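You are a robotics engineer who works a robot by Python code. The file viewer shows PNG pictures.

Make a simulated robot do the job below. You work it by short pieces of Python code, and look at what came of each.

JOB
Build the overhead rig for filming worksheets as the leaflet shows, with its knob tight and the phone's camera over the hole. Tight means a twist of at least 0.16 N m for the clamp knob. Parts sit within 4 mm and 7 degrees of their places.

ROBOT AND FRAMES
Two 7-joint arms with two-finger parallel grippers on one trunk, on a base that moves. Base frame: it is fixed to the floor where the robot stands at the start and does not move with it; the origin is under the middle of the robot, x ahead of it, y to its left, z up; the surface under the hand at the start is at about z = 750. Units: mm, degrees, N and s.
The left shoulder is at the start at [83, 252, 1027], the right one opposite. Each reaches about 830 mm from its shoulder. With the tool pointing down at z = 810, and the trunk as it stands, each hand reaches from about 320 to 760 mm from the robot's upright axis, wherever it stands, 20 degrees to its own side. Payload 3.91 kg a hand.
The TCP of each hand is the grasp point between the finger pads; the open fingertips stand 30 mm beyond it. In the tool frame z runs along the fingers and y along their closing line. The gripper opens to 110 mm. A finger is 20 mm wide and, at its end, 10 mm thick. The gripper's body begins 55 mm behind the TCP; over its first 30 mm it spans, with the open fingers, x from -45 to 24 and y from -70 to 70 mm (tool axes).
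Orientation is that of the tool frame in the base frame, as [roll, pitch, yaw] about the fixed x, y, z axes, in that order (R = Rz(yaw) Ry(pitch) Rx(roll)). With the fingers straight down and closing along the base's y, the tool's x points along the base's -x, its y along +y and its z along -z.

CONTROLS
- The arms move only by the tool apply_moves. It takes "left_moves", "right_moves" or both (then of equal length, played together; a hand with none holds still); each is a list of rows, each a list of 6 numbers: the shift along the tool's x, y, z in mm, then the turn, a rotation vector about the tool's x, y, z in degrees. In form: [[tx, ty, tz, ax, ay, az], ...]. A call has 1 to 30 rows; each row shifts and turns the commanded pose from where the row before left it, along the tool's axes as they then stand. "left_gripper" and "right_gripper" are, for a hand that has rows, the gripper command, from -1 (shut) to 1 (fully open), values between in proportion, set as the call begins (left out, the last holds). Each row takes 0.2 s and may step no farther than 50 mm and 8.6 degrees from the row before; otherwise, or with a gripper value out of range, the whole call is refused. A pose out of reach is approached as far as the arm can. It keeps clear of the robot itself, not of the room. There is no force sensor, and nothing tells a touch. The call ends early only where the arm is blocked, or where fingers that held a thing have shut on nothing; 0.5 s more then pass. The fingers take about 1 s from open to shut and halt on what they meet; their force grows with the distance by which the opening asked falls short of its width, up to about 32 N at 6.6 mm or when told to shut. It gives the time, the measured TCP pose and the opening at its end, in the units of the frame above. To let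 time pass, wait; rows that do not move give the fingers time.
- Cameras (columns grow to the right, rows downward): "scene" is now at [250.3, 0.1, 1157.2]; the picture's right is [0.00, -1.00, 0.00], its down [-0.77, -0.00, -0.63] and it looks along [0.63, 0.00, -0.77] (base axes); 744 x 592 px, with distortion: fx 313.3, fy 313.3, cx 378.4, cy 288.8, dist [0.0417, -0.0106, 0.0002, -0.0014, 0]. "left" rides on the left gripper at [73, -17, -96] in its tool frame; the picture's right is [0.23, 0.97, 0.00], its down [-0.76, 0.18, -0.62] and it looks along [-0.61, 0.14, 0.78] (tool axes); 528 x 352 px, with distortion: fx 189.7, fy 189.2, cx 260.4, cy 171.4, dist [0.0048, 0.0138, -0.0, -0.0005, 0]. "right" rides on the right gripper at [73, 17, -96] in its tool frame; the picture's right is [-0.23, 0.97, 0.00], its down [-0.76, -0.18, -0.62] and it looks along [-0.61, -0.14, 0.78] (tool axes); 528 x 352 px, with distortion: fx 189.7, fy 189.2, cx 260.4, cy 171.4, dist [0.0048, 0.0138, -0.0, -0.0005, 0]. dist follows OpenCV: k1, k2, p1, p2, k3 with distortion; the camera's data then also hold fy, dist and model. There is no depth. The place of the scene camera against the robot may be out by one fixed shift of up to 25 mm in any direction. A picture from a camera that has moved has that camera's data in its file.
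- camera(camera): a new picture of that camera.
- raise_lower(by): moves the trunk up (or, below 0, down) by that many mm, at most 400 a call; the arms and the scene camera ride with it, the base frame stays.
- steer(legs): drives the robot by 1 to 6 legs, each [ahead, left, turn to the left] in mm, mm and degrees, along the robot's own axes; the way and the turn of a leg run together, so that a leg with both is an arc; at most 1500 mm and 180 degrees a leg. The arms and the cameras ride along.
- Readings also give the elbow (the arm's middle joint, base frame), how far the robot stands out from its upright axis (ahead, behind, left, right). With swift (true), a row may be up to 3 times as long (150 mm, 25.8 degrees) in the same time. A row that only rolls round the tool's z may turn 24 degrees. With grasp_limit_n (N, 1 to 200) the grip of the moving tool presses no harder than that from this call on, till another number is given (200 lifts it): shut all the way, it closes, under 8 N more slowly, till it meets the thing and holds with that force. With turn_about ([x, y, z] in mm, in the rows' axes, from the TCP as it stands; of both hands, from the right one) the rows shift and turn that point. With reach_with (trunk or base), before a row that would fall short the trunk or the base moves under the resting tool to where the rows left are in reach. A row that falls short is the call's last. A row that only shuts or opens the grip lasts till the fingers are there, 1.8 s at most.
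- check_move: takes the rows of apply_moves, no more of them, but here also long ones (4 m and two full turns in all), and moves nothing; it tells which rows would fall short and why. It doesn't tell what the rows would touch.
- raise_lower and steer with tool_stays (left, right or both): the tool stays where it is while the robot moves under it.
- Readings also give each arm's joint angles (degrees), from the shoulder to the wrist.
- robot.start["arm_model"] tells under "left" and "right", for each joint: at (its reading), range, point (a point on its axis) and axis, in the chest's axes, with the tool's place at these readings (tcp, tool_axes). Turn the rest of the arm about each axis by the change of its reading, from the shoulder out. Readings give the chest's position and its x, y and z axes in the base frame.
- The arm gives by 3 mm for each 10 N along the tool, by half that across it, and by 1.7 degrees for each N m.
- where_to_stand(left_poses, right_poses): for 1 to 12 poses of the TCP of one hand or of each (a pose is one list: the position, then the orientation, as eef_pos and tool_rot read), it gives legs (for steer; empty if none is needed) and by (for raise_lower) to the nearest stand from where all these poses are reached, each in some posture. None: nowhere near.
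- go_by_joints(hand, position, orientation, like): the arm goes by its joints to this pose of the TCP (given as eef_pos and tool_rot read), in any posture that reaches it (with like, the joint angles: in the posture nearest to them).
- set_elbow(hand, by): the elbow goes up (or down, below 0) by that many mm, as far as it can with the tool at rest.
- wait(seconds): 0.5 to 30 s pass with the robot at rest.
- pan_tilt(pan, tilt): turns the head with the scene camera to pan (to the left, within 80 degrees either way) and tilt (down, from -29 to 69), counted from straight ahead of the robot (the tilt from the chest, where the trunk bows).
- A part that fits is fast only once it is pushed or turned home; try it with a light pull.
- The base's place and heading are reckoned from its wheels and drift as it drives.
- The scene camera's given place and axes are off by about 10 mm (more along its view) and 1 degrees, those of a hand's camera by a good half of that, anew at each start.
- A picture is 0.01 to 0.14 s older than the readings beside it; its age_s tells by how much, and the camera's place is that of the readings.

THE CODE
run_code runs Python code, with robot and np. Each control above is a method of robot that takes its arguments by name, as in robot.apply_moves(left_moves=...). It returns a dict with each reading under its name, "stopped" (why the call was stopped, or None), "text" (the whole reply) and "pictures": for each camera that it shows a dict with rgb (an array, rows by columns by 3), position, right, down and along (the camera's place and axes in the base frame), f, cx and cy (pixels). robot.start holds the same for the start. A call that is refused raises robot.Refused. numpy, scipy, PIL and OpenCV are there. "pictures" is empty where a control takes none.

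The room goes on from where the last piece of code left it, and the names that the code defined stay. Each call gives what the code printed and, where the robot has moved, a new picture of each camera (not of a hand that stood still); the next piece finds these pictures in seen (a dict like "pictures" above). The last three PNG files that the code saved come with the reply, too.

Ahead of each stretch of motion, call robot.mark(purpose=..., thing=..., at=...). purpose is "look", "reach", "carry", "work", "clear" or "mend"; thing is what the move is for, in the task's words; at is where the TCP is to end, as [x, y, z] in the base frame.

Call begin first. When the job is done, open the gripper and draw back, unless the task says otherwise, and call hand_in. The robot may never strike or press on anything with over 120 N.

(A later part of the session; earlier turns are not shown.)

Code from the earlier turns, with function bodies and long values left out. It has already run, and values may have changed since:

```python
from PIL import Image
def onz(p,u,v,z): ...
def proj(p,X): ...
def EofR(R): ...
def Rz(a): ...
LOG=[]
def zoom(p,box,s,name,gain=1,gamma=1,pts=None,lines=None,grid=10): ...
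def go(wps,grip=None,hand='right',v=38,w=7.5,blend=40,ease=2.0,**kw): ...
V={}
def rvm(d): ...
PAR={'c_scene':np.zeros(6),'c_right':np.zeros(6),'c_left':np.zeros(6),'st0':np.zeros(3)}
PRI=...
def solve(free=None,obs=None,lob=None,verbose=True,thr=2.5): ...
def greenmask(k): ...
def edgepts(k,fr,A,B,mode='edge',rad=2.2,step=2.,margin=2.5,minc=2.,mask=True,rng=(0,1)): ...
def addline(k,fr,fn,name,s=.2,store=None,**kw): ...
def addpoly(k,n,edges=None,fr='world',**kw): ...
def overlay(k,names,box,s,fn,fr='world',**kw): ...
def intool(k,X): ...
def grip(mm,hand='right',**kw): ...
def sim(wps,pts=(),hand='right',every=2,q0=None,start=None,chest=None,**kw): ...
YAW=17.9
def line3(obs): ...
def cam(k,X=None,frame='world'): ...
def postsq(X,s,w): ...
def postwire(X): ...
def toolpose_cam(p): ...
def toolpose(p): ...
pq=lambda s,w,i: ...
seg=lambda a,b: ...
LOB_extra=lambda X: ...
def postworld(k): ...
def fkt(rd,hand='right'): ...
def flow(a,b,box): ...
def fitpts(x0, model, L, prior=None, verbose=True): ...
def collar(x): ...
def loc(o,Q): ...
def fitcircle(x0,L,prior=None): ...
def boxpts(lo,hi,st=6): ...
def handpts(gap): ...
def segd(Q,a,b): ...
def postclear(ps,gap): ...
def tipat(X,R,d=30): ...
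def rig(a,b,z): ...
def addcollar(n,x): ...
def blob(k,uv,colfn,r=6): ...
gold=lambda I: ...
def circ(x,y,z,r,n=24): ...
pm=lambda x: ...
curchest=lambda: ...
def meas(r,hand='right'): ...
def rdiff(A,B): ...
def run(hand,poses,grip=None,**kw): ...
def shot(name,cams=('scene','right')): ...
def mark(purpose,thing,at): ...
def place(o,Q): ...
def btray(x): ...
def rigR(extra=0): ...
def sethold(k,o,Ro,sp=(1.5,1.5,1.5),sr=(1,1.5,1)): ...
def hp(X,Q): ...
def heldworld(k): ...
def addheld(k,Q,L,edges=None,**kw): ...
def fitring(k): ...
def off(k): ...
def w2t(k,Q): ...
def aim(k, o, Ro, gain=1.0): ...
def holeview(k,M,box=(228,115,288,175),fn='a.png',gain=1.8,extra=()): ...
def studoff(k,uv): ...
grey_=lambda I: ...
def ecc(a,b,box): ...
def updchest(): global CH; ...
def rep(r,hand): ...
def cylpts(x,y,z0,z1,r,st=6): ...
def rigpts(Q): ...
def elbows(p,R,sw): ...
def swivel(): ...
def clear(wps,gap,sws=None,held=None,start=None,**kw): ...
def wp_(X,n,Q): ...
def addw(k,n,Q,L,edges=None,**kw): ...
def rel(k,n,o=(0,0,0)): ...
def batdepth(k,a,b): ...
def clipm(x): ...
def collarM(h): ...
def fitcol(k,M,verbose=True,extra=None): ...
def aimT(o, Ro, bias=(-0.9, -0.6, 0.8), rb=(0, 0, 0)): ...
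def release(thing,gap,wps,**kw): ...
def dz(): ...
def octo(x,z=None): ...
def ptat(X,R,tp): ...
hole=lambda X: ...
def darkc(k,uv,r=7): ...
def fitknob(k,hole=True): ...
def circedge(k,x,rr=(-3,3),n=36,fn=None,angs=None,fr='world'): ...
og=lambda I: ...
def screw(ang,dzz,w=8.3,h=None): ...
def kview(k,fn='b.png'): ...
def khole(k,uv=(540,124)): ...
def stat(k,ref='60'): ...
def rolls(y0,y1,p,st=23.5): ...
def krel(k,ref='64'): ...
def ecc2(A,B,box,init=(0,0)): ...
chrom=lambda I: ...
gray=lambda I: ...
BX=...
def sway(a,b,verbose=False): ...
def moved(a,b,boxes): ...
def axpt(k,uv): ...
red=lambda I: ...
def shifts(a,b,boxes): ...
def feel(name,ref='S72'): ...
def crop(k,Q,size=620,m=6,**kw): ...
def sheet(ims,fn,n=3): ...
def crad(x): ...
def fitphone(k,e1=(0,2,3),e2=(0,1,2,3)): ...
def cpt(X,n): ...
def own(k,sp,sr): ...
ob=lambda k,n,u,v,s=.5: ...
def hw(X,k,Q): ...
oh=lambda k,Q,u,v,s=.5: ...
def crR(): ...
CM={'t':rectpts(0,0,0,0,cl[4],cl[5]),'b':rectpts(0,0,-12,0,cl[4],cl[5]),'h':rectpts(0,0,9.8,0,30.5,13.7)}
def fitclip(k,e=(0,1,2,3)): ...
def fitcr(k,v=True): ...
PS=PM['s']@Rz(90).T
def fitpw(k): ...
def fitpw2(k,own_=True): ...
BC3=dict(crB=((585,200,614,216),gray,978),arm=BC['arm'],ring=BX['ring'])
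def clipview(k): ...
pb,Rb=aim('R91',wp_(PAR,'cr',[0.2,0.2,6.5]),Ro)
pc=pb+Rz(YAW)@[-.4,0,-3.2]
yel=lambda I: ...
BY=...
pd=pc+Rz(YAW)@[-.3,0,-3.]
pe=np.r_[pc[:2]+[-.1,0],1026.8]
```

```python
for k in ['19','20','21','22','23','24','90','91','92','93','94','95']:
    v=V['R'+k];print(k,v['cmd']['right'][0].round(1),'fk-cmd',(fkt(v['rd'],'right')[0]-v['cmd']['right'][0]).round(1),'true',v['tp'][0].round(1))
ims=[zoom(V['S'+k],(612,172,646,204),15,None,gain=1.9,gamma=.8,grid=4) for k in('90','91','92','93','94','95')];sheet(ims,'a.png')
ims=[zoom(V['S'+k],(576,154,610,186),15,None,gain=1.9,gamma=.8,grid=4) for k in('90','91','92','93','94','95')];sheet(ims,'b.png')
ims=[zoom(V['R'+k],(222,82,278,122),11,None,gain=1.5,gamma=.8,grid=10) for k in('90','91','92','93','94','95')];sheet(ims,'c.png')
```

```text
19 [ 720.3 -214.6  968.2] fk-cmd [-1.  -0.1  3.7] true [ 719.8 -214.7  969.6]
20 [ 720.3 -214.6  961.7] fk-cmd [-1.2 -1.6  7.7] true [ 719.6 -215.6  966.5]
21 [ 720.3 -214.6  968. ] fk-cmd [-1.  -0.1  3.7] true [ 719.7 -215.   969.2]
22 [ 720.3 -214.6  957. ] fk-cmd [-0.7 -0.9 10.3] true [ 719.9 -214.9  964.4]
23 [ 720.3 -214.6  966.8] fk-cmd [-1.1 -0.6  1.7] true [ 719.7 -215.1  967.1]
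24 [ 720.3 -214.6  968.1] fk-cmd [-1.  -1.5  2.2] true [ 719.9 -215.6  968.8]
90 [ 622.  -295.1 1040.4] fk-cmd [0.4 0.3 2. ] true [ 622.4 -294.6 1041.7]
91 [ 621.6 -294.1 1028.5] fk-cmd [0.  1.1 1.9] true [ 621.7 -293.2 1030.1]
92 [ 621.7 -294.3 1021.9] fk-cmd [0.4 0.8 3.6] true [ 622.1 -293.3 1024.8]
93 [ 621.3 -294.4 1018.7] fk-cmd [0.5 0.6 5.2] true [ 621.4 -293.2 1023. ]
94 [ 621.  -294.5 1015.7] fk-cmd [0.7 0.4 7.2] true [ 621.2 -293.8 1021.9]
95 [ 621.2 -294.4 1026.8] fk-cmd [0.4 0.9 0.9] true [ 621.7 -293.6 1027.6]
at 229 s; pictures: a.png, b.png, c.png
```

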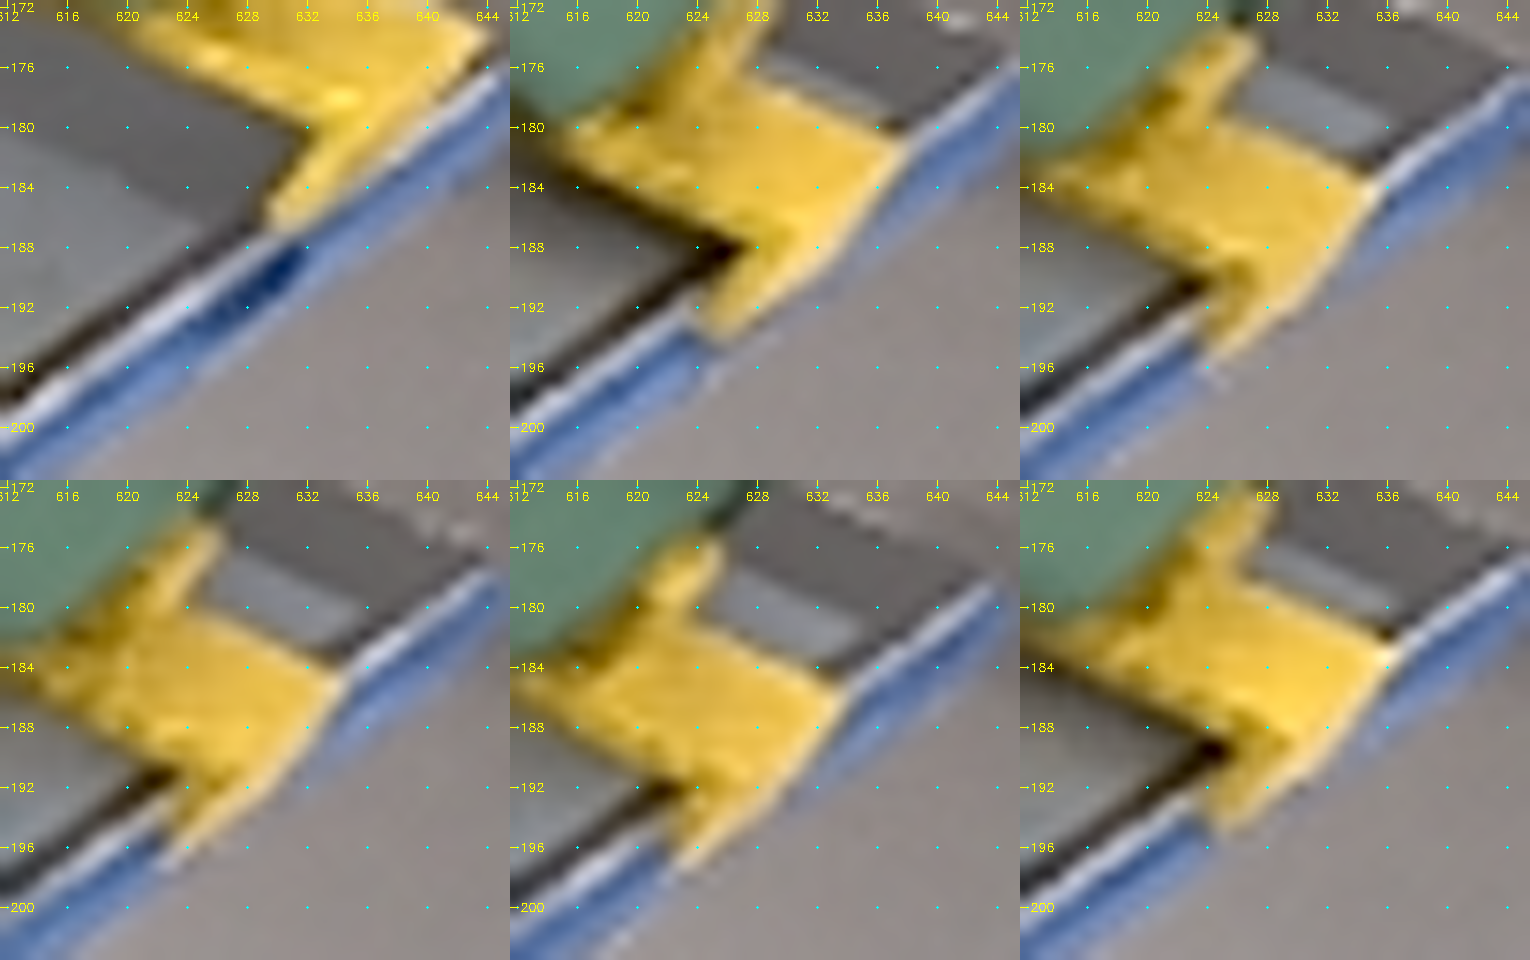

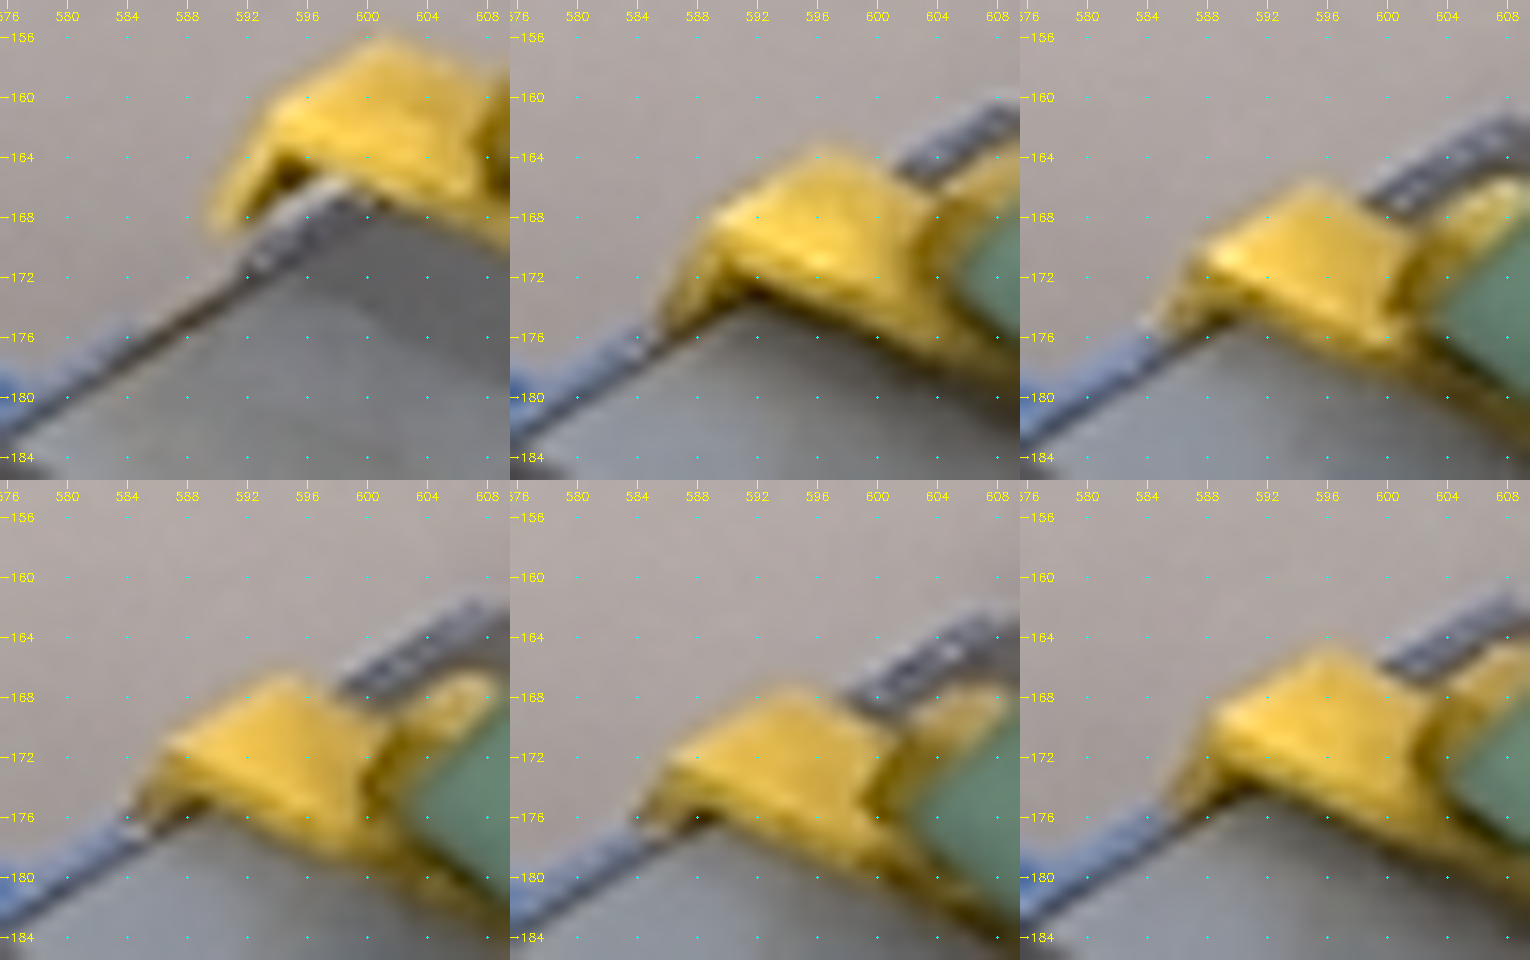

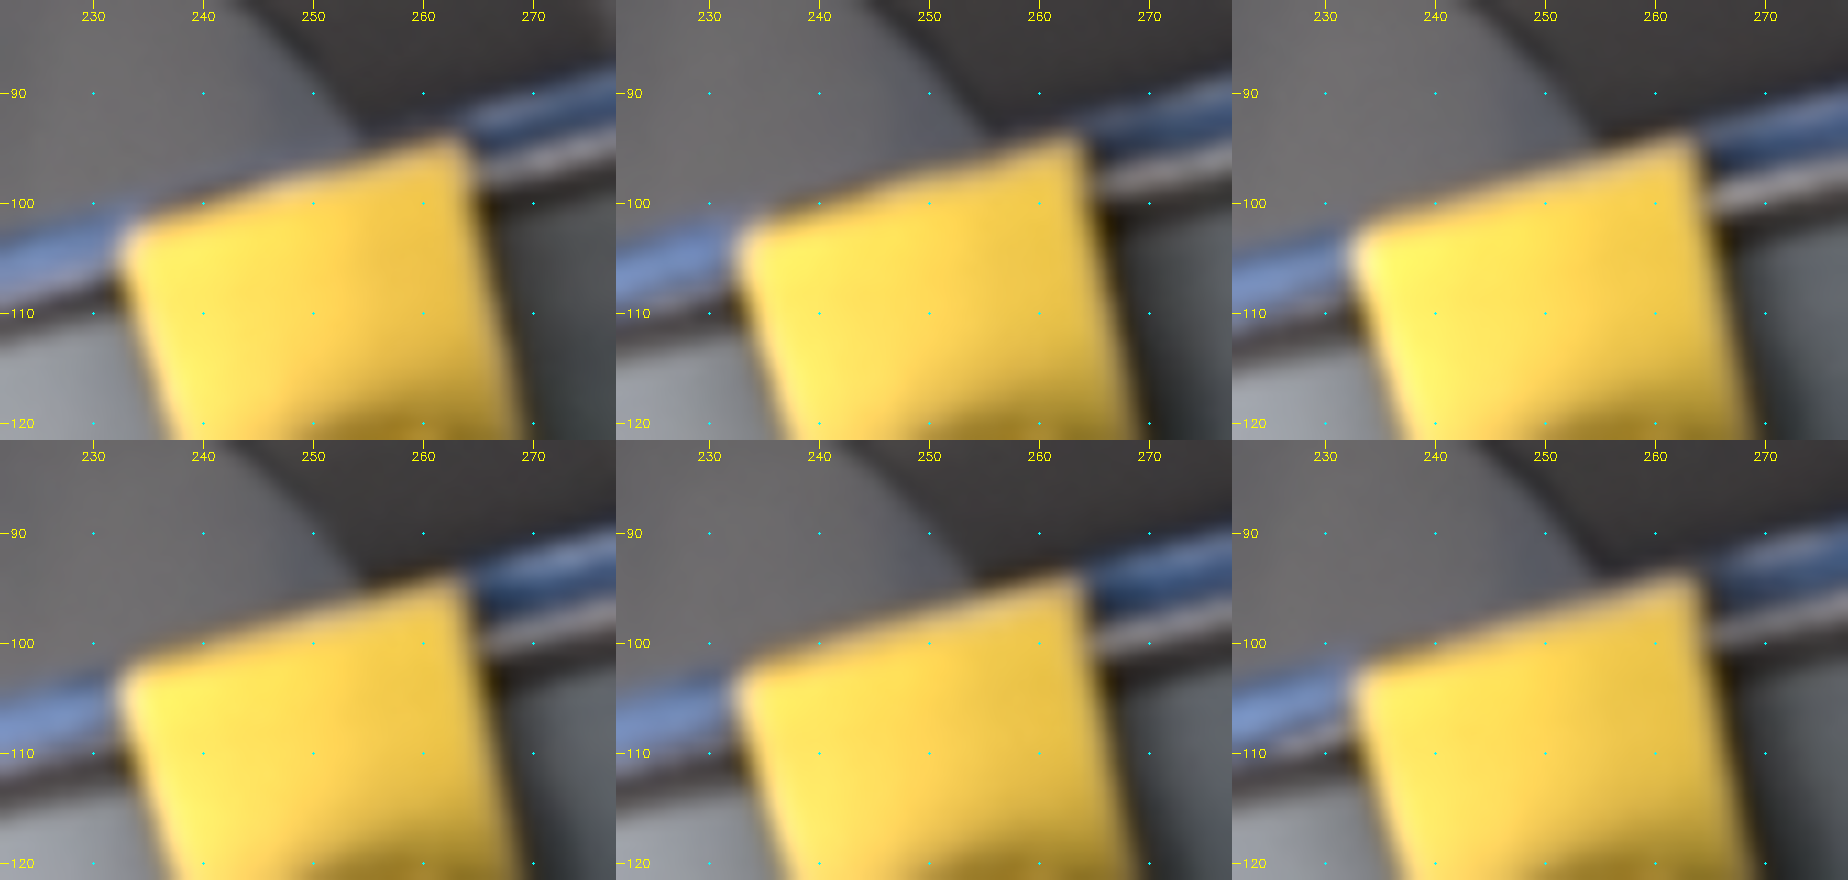

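```python
ims=[zoom(V['S'+k],(470,120,560,270),4,None,gain=1.6,gamma=.8,grid=10) for k in('19','20','21','22','23','24','25','26')];sheet(ims,'a.png',4)
for k in('20','21','22','23','24','25'): moved('S19','S'+k,{'step':((506,186,524,202),gray,931),'foot':BX['foot'],'plF':BX['plF']})
```

```text
S20 r0.02 step -0.33 1.03 (0.98) | foot 0.00 0.02 (1.00) | plF -0.01 -0.06 (0.99)
S21 r0.03 step -0.19 0.46 (0.99) | foot -0.02 -0.02 (1.00) | plF -0.02 -0.01 (1.00)
S22 r0.03 step -0.65 1.17 (0.98) | foot -0.08 0.04 (0.99) | plF -0.03 -0.03 (0.99)
S23 r0.22 step -0.52 1.03 (0.98) | foot -0.04 -0.06 (1.00) | plF -0.03 -0.02 (0.99)
S24 r0.23 step 0.16 0.31 (0.99) | foot 0.01 -0.01 (0.99) | plF 0.00 -0.00 (0.99)
S25 r0.01 step -0.12 0.95 (0.87) | foot 0.05 -0.04 (0.99) | plF 0.03 -0.03 (0.99)
at 229 s; pictures: a.png
```

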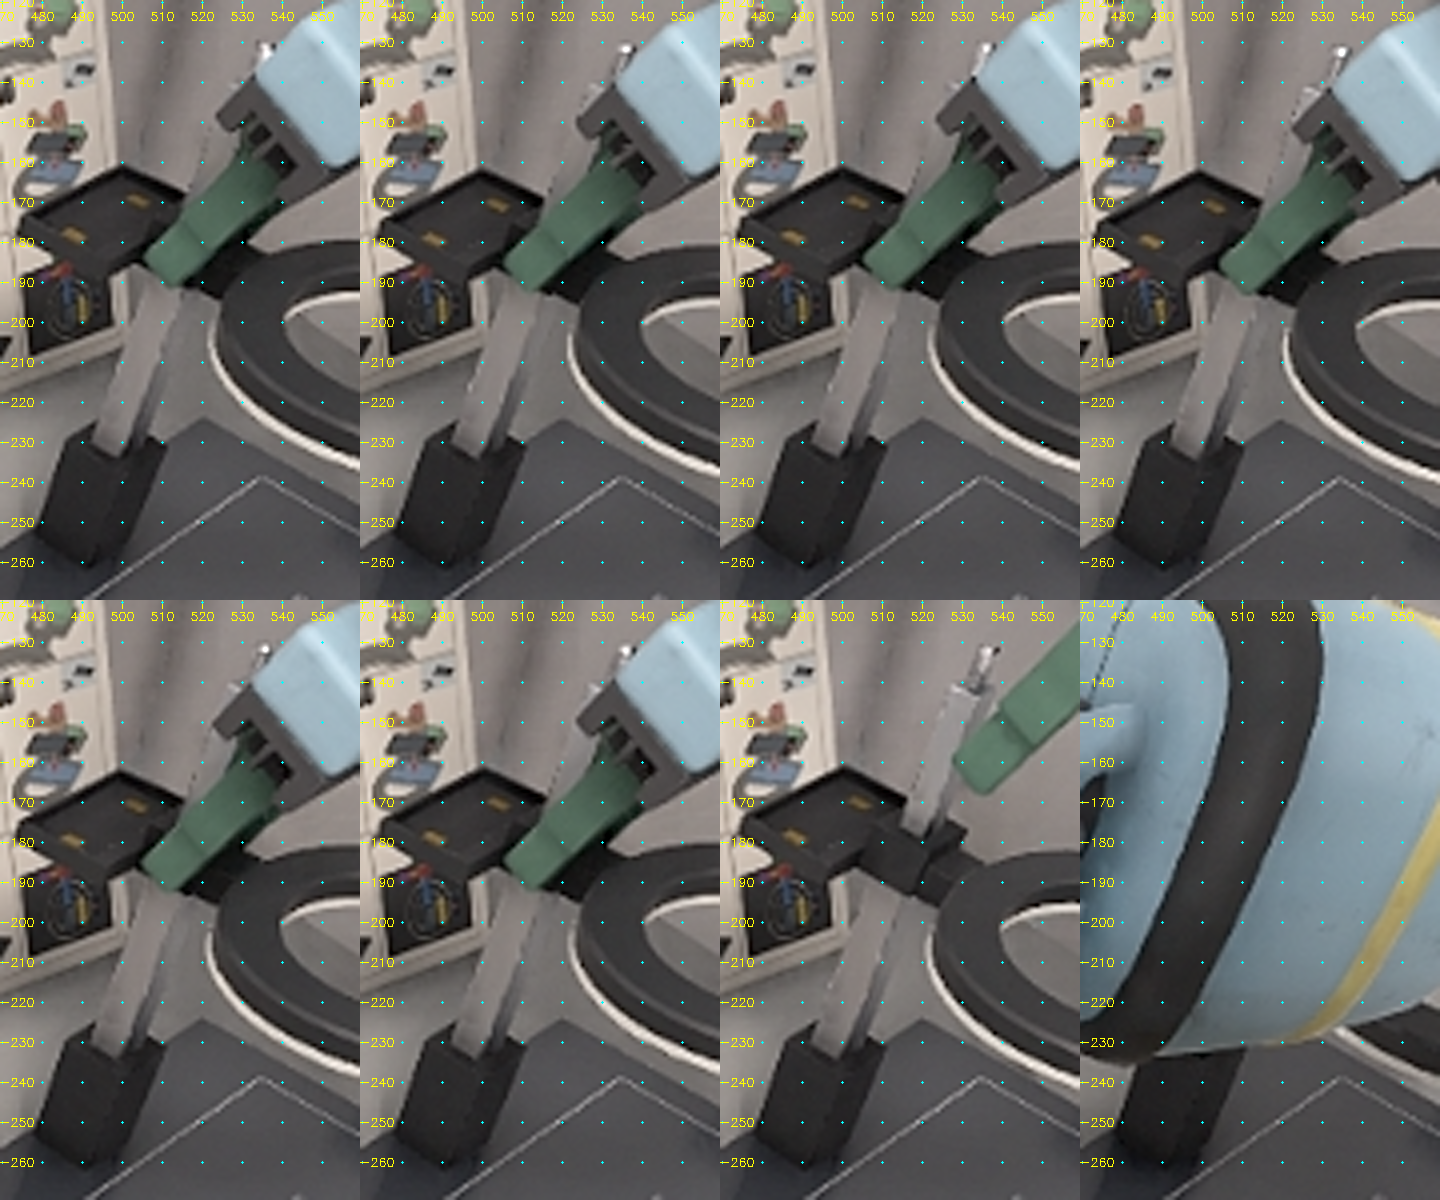

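```python
for i,l in enumerate(LOG[:22]):
    if l[1] is None: continue
    r=l[2];h=l[0];print(i,h,l[1][0].round(1),(np.array(r[h+'_eef_pos'])-l[1][0]).round(1) if h+'_eef_pos' in r else list(r)[:6],r[h+'_finger_gap'])
best=[]
LQ=np.array([onz(cam('S60'),378,233,790)])
for k in V:
    if k[0]!='R': continue
    c=cam(k);d=(LQ[0]-c['position'])@c['along']
    if d<10: continue
    u=proj(c,LQ)[0]
    if 20<u[0]<508 and 15<u[1]<215: best.append((round(d),k,u.round().tolist()))
print(sorted(best)[:12])
```

```text
0 right [637.   8. 870.] [ 2.8  0.2 -0.5] 30.1
1 right [639.9  11.4 806. ] [0.3 0.1 0.7] 30.1
2 right [639.8  12.2 785. ] [ 0.  -0.6  0.8] 30.1
3 right [639.8  12.2 785. ] [ 0.1 -0.7  1. ] 19.6
4 right [ 738.4 -231.6  950.4] [ 1.6 -0.4 -1.3] 19.6
5 right [ 737.4 -231.2  934.4] [ 1.4 -0.4 -0.3] 19.6
6 right [ 737.4 -231.2  872.4] [1.2 0.9 1.3] 19.6
7 right [ 737.4 -231.2  864.9] [0.5 0.6 4.4] 19.6
8 right [ 737.4 -231.2  870.1] [ 0.3  0.9 -0.7] 19.6
9 right [ 747.3 -261.6  874.1] [-0.3 -1.1  0.4] 44.1
10 right [630.5 -83.1 887. ] [-0.2 -0.7 -0.8] 44.1
11 right [696.8 249.3 787. ] [-3.1 -0.   1.4] 44.1
12 right [696.8 249.3 787. ] [-3.1  0.2  1.7] 29.5
13 right [ 718.1 -212.2 1076.6] [-4.3 -0.3  1.2] 29.2
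14 right [ 720.2 -213.5 1055.7] [-3.7 -0.1  0.8] 29.2
15 right [ 720.3 -214.8 1048.7] [-3.9  0.2  0. ] 29.2
16 right [ 720.3 -214.6  968.2] [-4.3  0.3  1.3] 29.2
17 right [ 720.3 -214.6  961.7] [-3.7  0.2  6. ] 29.2
18 right [ 720.3 -214.6  968. ] [-4.4 -1.4  0.8] 29.2
19 right [ 720.3 -214.6  957. ] [-3.6  1.3 10.5] 29.2
20 right [ 720.3 -214.6  966.8] [-3.3 -0.5  0.9] 29.2
21 right [ 720.3 -214.6  968.1] [-3.1 -0.6  0.7] 29.2
[(272, 'R22', [119.0, 26.0]), (272, 'R23', [119.0, 24.0]), (273, 'R20', [119.0, 26.0]), (273, 'R24', [119.0, 25.0]), (274, 'R21', [120.0, 25.0]), (275, 'R19', [121.0, 25.0]), (293, 'R9', [393.0, 106.0]), (294, 'R8', [391.0, 105.0]), (296, 'R7', [391.0, 108.0]), (301, 'R45', [134.0, 28.0]), (308, 'R75_25', [421.0, 44.0]), (327, 'R73_195', [106.0, 69.0])]
at 229 s; pictures: none, as the robot has not moved
```

```python
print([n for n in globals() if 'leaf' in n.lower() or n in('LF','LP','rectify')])
Image.fromarray(np.hstack([zoom(V['R22'],(0,0,200,90),5,None,gain=1.4,gamma=.9,grid=0)[::-1,::-1],zoom(V['R75_25'],(300,20,500,110),5,None,gain=1.4,gamma=.9,grid=0)[::-1,::-1]])).save('a.png')
zoom(V['S95'],(350,170,510,262),10,'b.png',gain=1.6,gamma=.9,grid=0)
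import os;print([f for f in os.listdir('.') if f.endswith('.png')])
```

```text
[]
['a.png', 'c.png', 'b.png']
at 229 s; pictures: a.png, b.png
```

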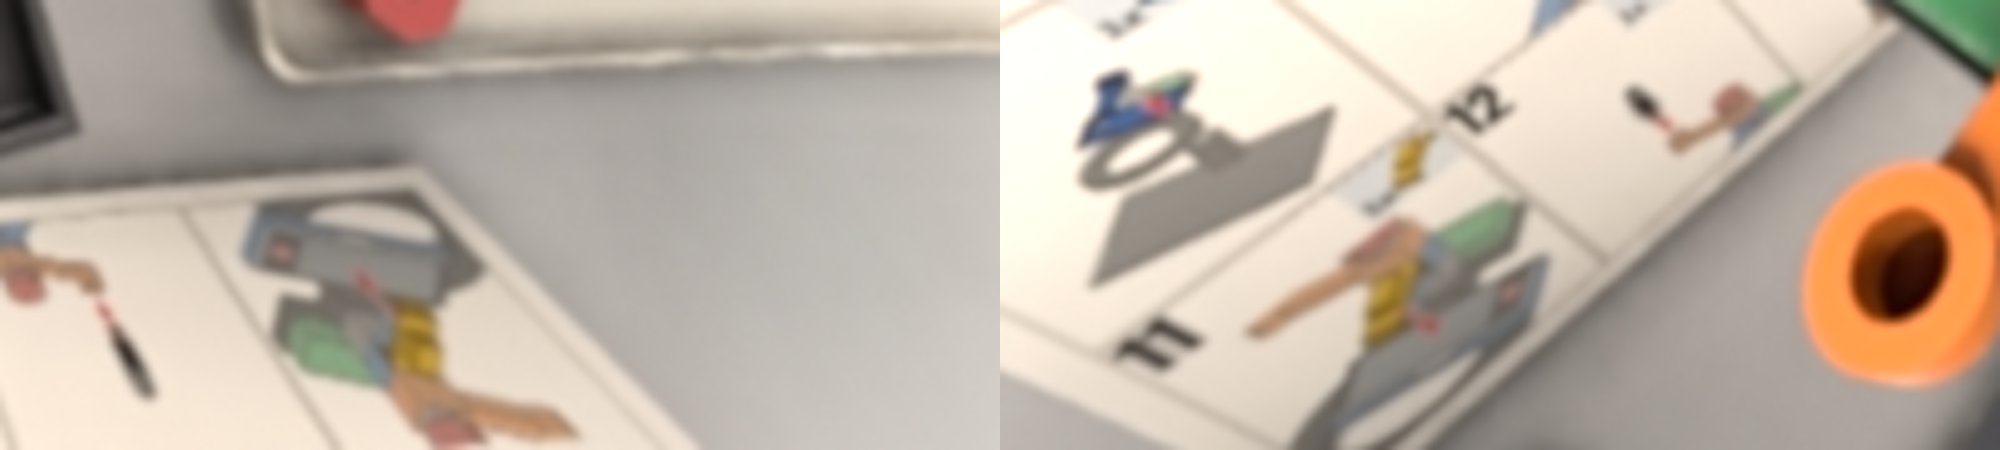

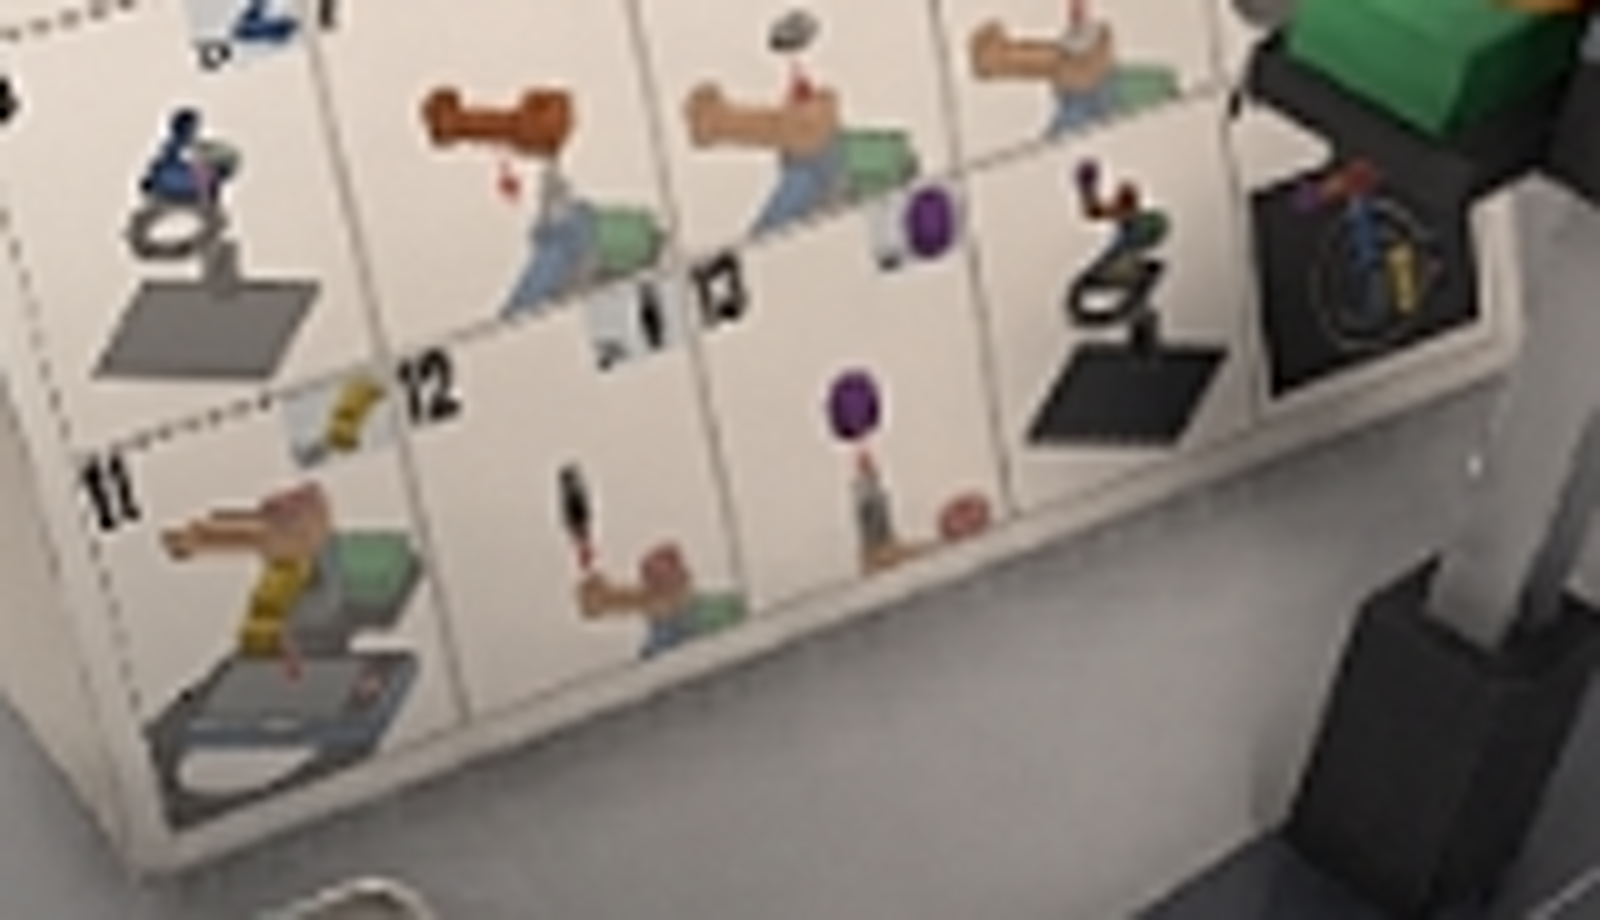

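```python
mark('work','yellow clip',pe+[0,0,10])
go([(pe+[-.2,0,3.2],Rb,3)]);shot('96');V['R96']['e']='e_R95';V['S96']['e']='e_S80';print(dz());fitpw2('R96');s=shifts('S90','S96',BC3);print(s)
if s['crB'][1]>-.35:
    pf,Rf=aim('R96',wp_(PAR,'cr',[0,0.2,22]),crR());go([(pf,Rf,5)]);shot('97');V['R97']['e']='e_R96';V['S97']['e']='e_S80'
    PRI['h']=(PAR['h'].copy(),np.array([1,1,1,1,1,1.]));fitclip('R97',(0,1,3));fitpw2('R97');clipview('97');moved('S90','S97',BC3)
```

```text
t 229.8 stop None | cmd [ 621.  -294.4 1030. ] meas-cmd [0.4 0.2 1.3] fk-cmd [0.3 0.7 1.9] rot [-0.1, 0.11, -0.28] gap 12.7 
   q [126.5, 94.0, -80.2, 99.8, -86.8, 92.1, -3.3] elbow [278.6, -350.9, 1120.5] chest [175.2, 228.0, 1124.9]
1.8623206358024618
rms 0.71 14
  e_R96 [0.6, 0.42, -0.51, -0.15, -0.01, -0.02] +- [0.21, 0.2, 0.41, 0.15, 0.15, 0.14]
  bad: []
held in cr [0.56, 0.22, 14.32] [-0.06, 0.2, -0.16]
{'crB': array([0.2, 0. ]), 'arm': array([ 0.2, -0. ]), 'ring': array([ 0.2, -0.2])}
t 230.9 stop None | cmd [ 620.2 -294.7 1037.6] meas-cmd [0.7 0.8 1.3] fk-cmd [0.1 0.3 2.1] rot [-0.21, 0.28, 0.06] gap 12.7 
   q [126.9, 93.7, -79.2, 99.3, -86.5, 93.6, -3.8] elbow [280.8, -349.7, 1122.1] chest [175.2, 227.9, 1124.9]
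rms 0.5 12
  h [-0.39, -0.71, 34.61, 0.55, 0.13, -0.35] +- [0.3, 0.29, 0.71, 1.0, 0.88, 0.56]
  bad: []
['h0', 'h1', 'h3']
rms 0.67 14
  e_R97 [0.67, 0.63, -0.27, -0.17, -0.02, -0.09] +- [0.23, 0.21, 0.44, 0.15, 0.15, 0.15]
  bad: []
held in cr [-0.04, 0.36, 22.88] [0.09, 0.54, 0.19]
S97 r0.08 crB 0.17 -0.04 (0.97) | arm 0.14 -0.12 (1.00) | ring 0.18 -0.25 (0.99)
at 231 s; pictures: scene, right, b.png
```

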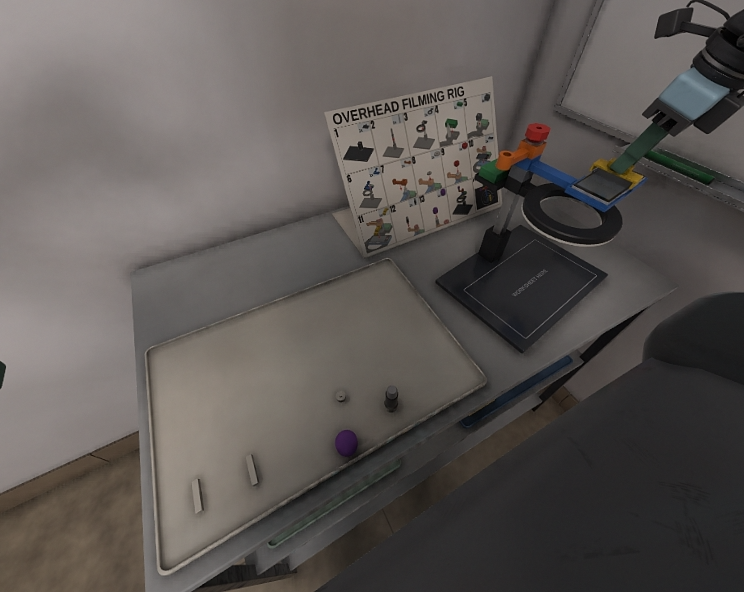

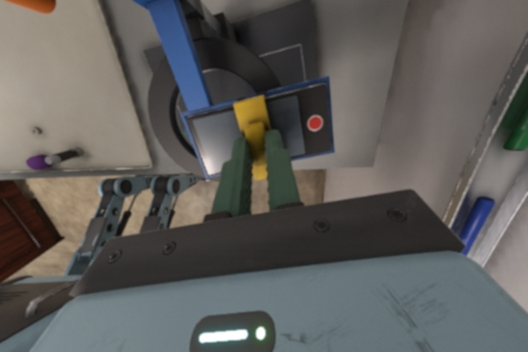

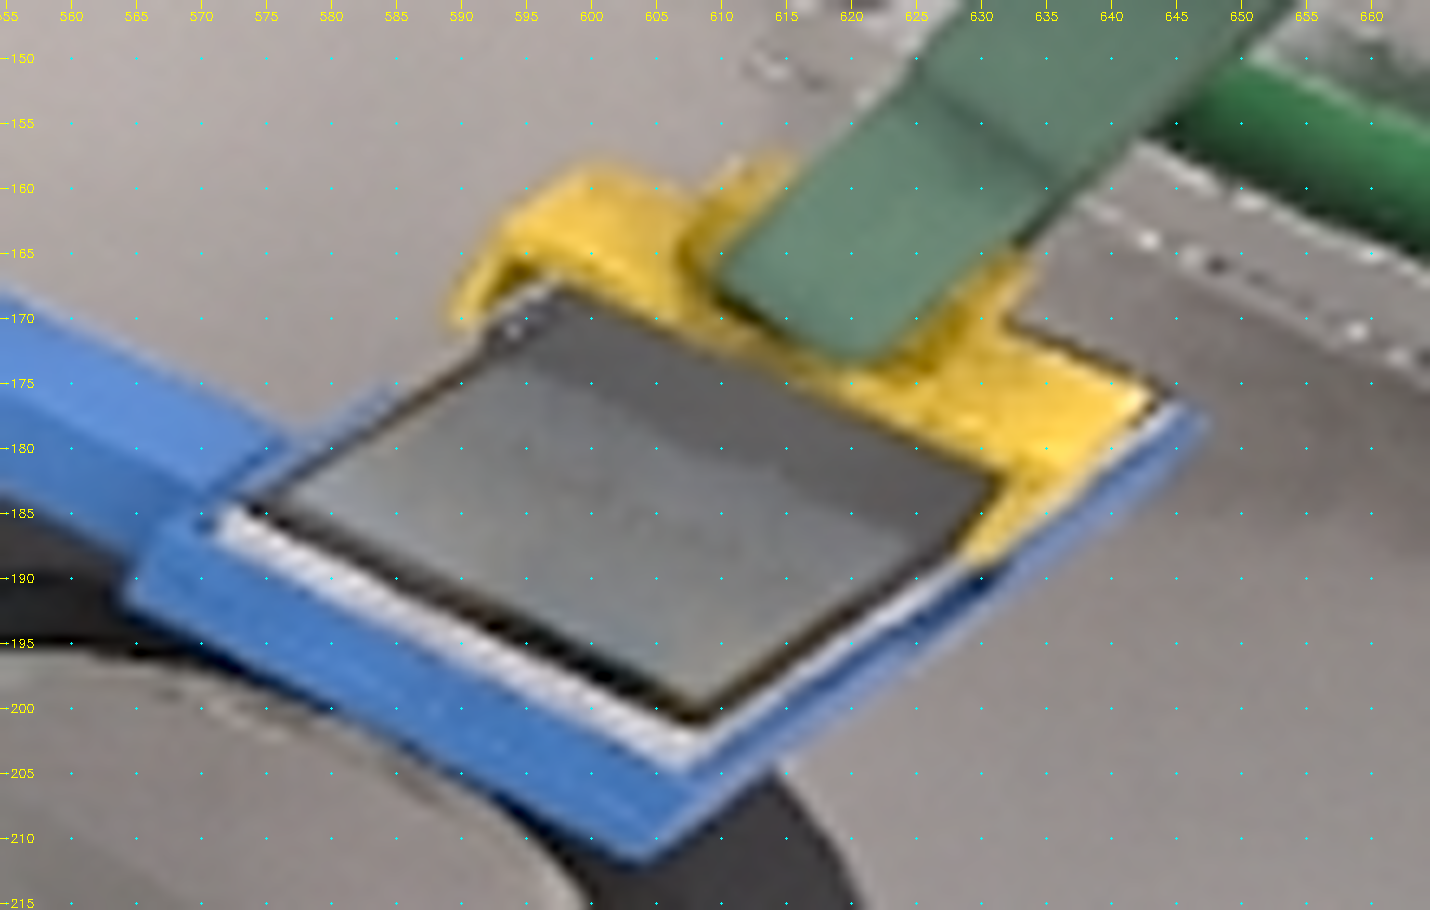

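```python
Ro=crR()@rvm([0,0.2,0]);pb,Rb=aim('R97',wp_(PAR,'cr',[-.1,0.1,8.6]),Ro);print(pb,EofR(Rb));mark('work','yellow clip',pb+[0,0,-9])
def cstep(n,p,v=3):
    prev=[k for k in V if k[0]=='R'][-1];go([(p,Rb,v)]);shot(n);V['R'+n]['e']=V[prev]['e'];V['S'+n]['e']='e_S80'
    e=own('R'+n,1.5,.15)
    for it in range(2):
        L=[];addw('R'+n,'pw',PS,L,s=.3,rad=1.8);solve([e],[],L,False)
    print('   dz %.1f'%dz(),end=' ');rel('R'+n,'cr');print('   ',{k:v.round(2).tolist() for k,v in shifts('S97','S'+n,{'crA':BY['crA'],'crB':BY['crB'],'plF':BX['plF']}).items()})
cstep('98',pb,4);cstep('99',pb+Rz(YAW)@[-.3,0,-4],2);cstep('100',pb+Rz(YAW)@[-.6,0,-8],2)
sheet([zoom(V['S'+k],(612,172,646,204),15,None,gain=1.9,gamma=.8,grid=4) for k in('98','99','100')]+[zoom(V['S'+k],(576,154,610,186),15,None,gain=1.9,gamma=.8,grid=4) for k in('98','99','100')],'a.png')
sheet([zoom(V['R'+k],(222,82,278,122),11,None,gain=1.5,gamma=.8,grid=10) for k in('98','99','100')],'c.png')
```

```text
[ 620.5 -294.9 1023.3] [179.8 -16.1  17.8]
t 232.3 stop None | cmd [ 620.5 -294.9 1023.3] meas-cmd [1.  1.3 2.2] fk-cmd [0.3 1.7 3. ] rot [-0.03, -0.04, -0.14] gap 12.7 
   q [125.4, 94.7, -80.2, 100.5, -86.7, 90.4, -3.4] elbow [276.9, -350.6, 1119.0] chest [175.0, 228.0, 1124.9]
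   dz 3.0 held in cr [1.07, 0.39, 9.55] [0.08, -0.23, -0.14]
    {'crA': [0.07, 0.33], 'crB': [-0.05, 0.4], 'plF': [0.01, -0.01]}
t 233.4 stop None | cmd [ 620.2 -294.9 1019.3] meas-cmd [0.9 0.9 5.3] fk-cmd [1.1 1.3 5.1] rot [0.13, -0.2, -0.22] gap 12.7 
   q [125.1, 95.0, -80.3, 100.5, -86.5, 89.6, -3.7] elbow [275.9, -351.7, 1119.4] chest [175.2, 228.3, 1124.9]
   dz 5.1 held in cr [1.51, 0.08, 8.85] [0.21, -0.53, -0.04]
    {'crA': [-0.01, 0.74], 'crB': [-0.19, 1.2], 'plF': [-0.04, -0.0]}
t 234.5 stop None | cmd [ 619.9 -295.  1015.3] meas-cmd [1.7 0.7 6.9] fk-cmd [0.4 1.4 6.8] rot [0.37, -0.65, -0.29] gap 12.8 
   q [124.8, 95.3, -80.5, 100.7, -86.4, 88.9, -3.8] elbow [271.9, -350.4, 1119.0] chest [174.6, 228.5, 1124.9]
   dz 6.8 held in cr [1.55, -0.01, 8.2] [0.31, -0.96, 0.0]
    {'crA': [-0.21, 1.21], 'crB': [-0.76, 1.89], 'plF': [-0.04, -0.03]}
at 235 s; pictures: scene, right, a.png, c.png
```

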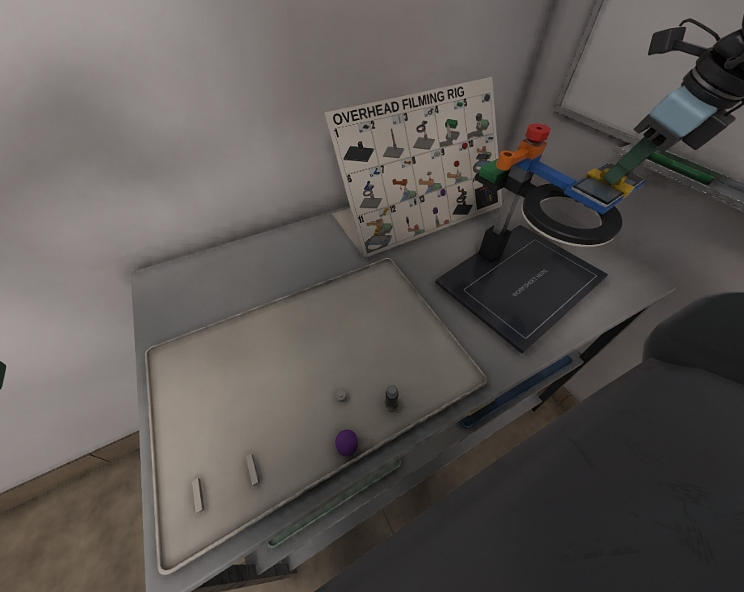

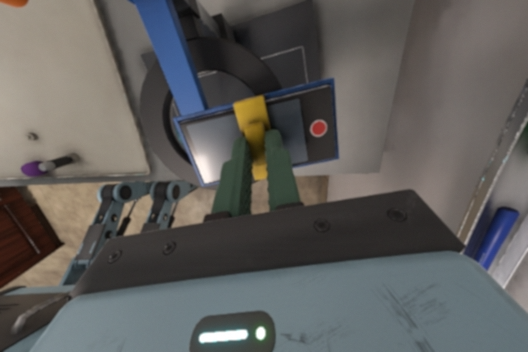

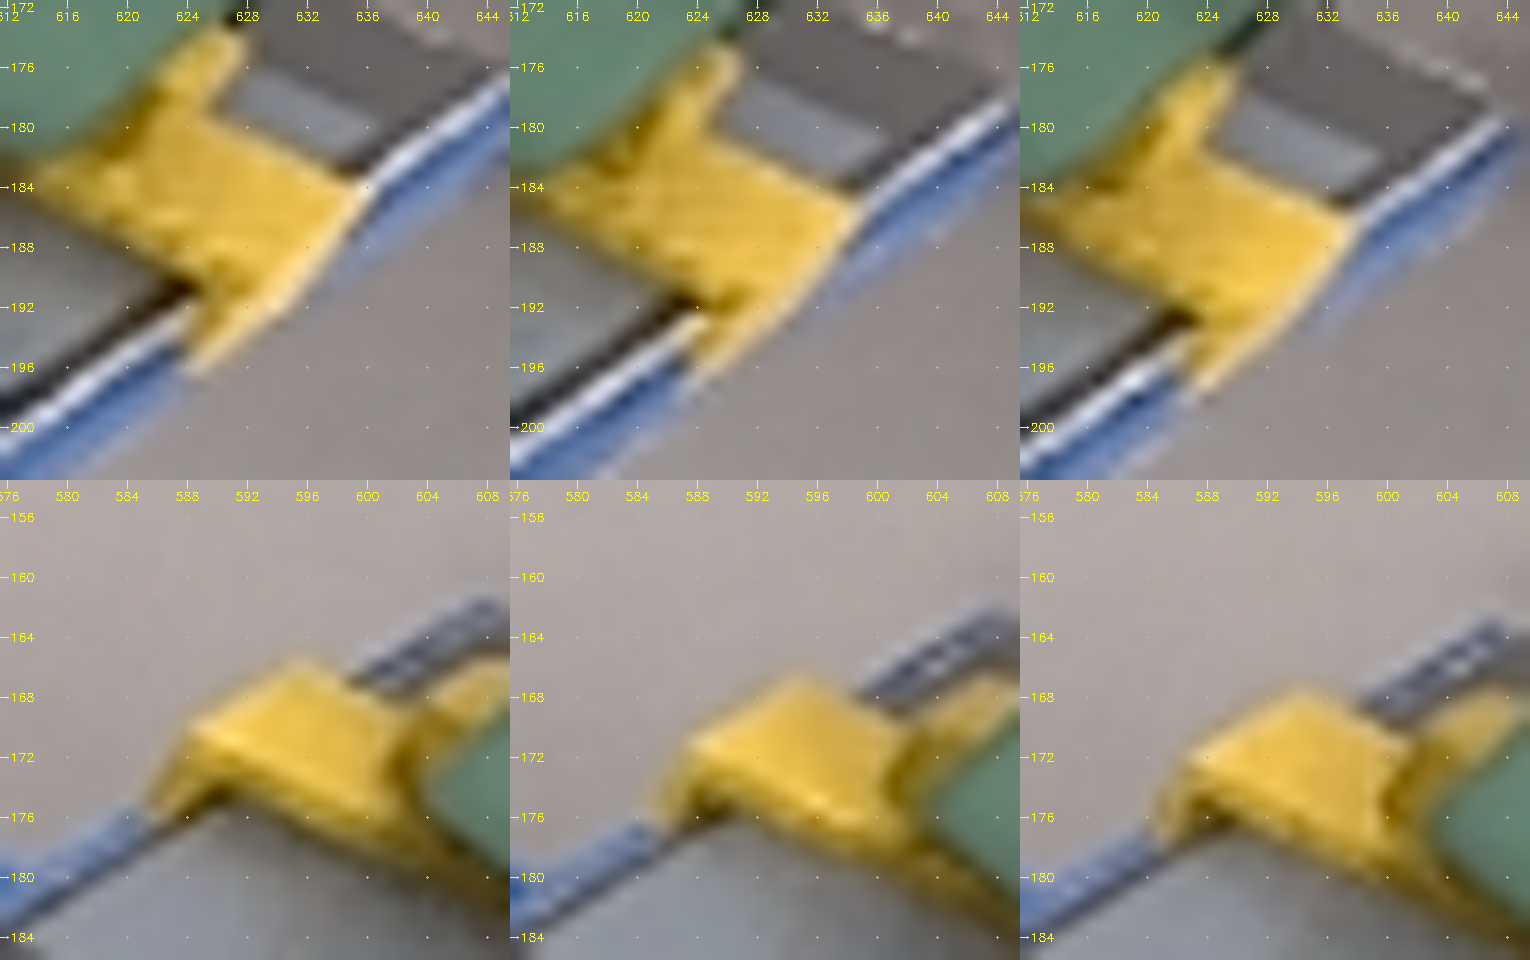

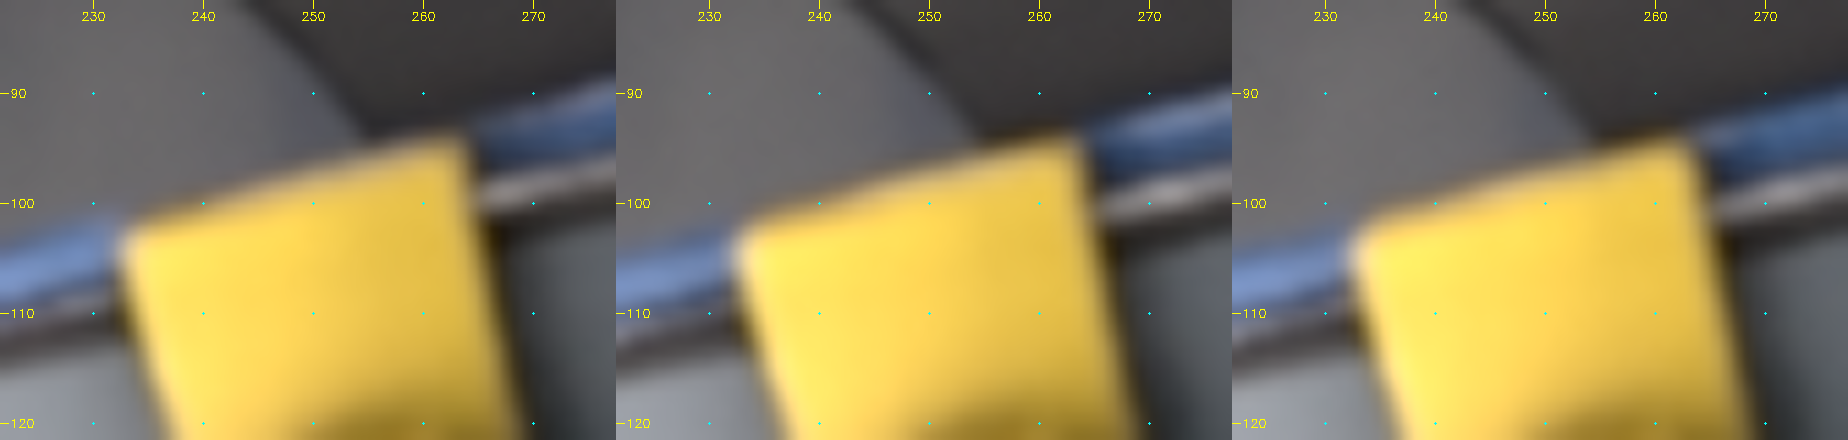

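```python
cstep('101',pb+Rz(YAW)@[-.8,0,-12],2)
sheet([zoom(V['S'+k],(612,172,646,204),15,None,gain=1.9,gamma=.8,grid=4) for k in('99','100','101')]+[zoom(V['S'+k],(576,154,610,186),15,None,gain=1.9,gamma=.8,grid=4) for k in('99','100','101')],'a.png')
sheet([zoom(V['R'+k],(222,82,290,190),8,None,gain=1.5,gamma=.8,grid=10) for k in('97','100','101')],'c.png')
for k in('97','98','99','100','101'):
    PRI['h']=(np.array([-.39,-.71,34.61,.55,.13,-.35]),np.array([1,1,1.5,.3,1,1.]));h0=PAR['h'].copy();L=[];addheld('R'+k,CM['t'],L,(0,1,3),s=.3);solve(['h'],[],L,False);print(k,PAR['h'].round(2).tolist());PAR['h']=h0
moved('S97','S101',dict(BC3,sock=BX['sock'],knob=BX['knob'],foot=BX['foot']))
```

```text
t 235.7 stop None | cmd [ 619.7 -295.1 1011.3] meas-cmd [ 2.1 -0.  10.1] fk-cmd [0.7 0.3 9.5] rot [0.37, -0.96, -0.12] gap 12.8 
   q [124.6, 95.6, -80.6, 100.8, -86.5, 88.2, -3.9] elbow [272.5, -352.3, 1121.8] chest [174.5, 228.7, 1124.9]
   dz 9.5 held in cr [1.26, -0.51, 5.75] [0.27, -1.28, 0.18]
    {'crA': [-0.47, 1.35], 'crB': [-1.01, 2.25], 'plF': [0.02, -0.12]}
97 [-0.32, -0.73, 34.54, 0.56, 0.28, -0.43]
98 [-0.5, -0.73, 34.78, 0.56, 0.25, -0.24]
99 [-0.44, -0.76, 34.8, 0.56, 0.22, -0.27]
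100 [-0.41, -0.79, 34.83, 0.56, 0.18, -0.3]
101 [-0.29, -0.84, 34.71, 0.56, 0.2, -0.25]
S101 r0.04 crB -0.83 2.43 (0.72) | arm -0.28 0.88 (0.99) | ring 0.10 0.16 (0.99) | sock 0.50 -0.35 (1.00) | knob 0.40 -0.04 (0.99) | foot 0.05 -0.07 (1.00)
at 236 s; pictures: scene, a.png, c.png
```

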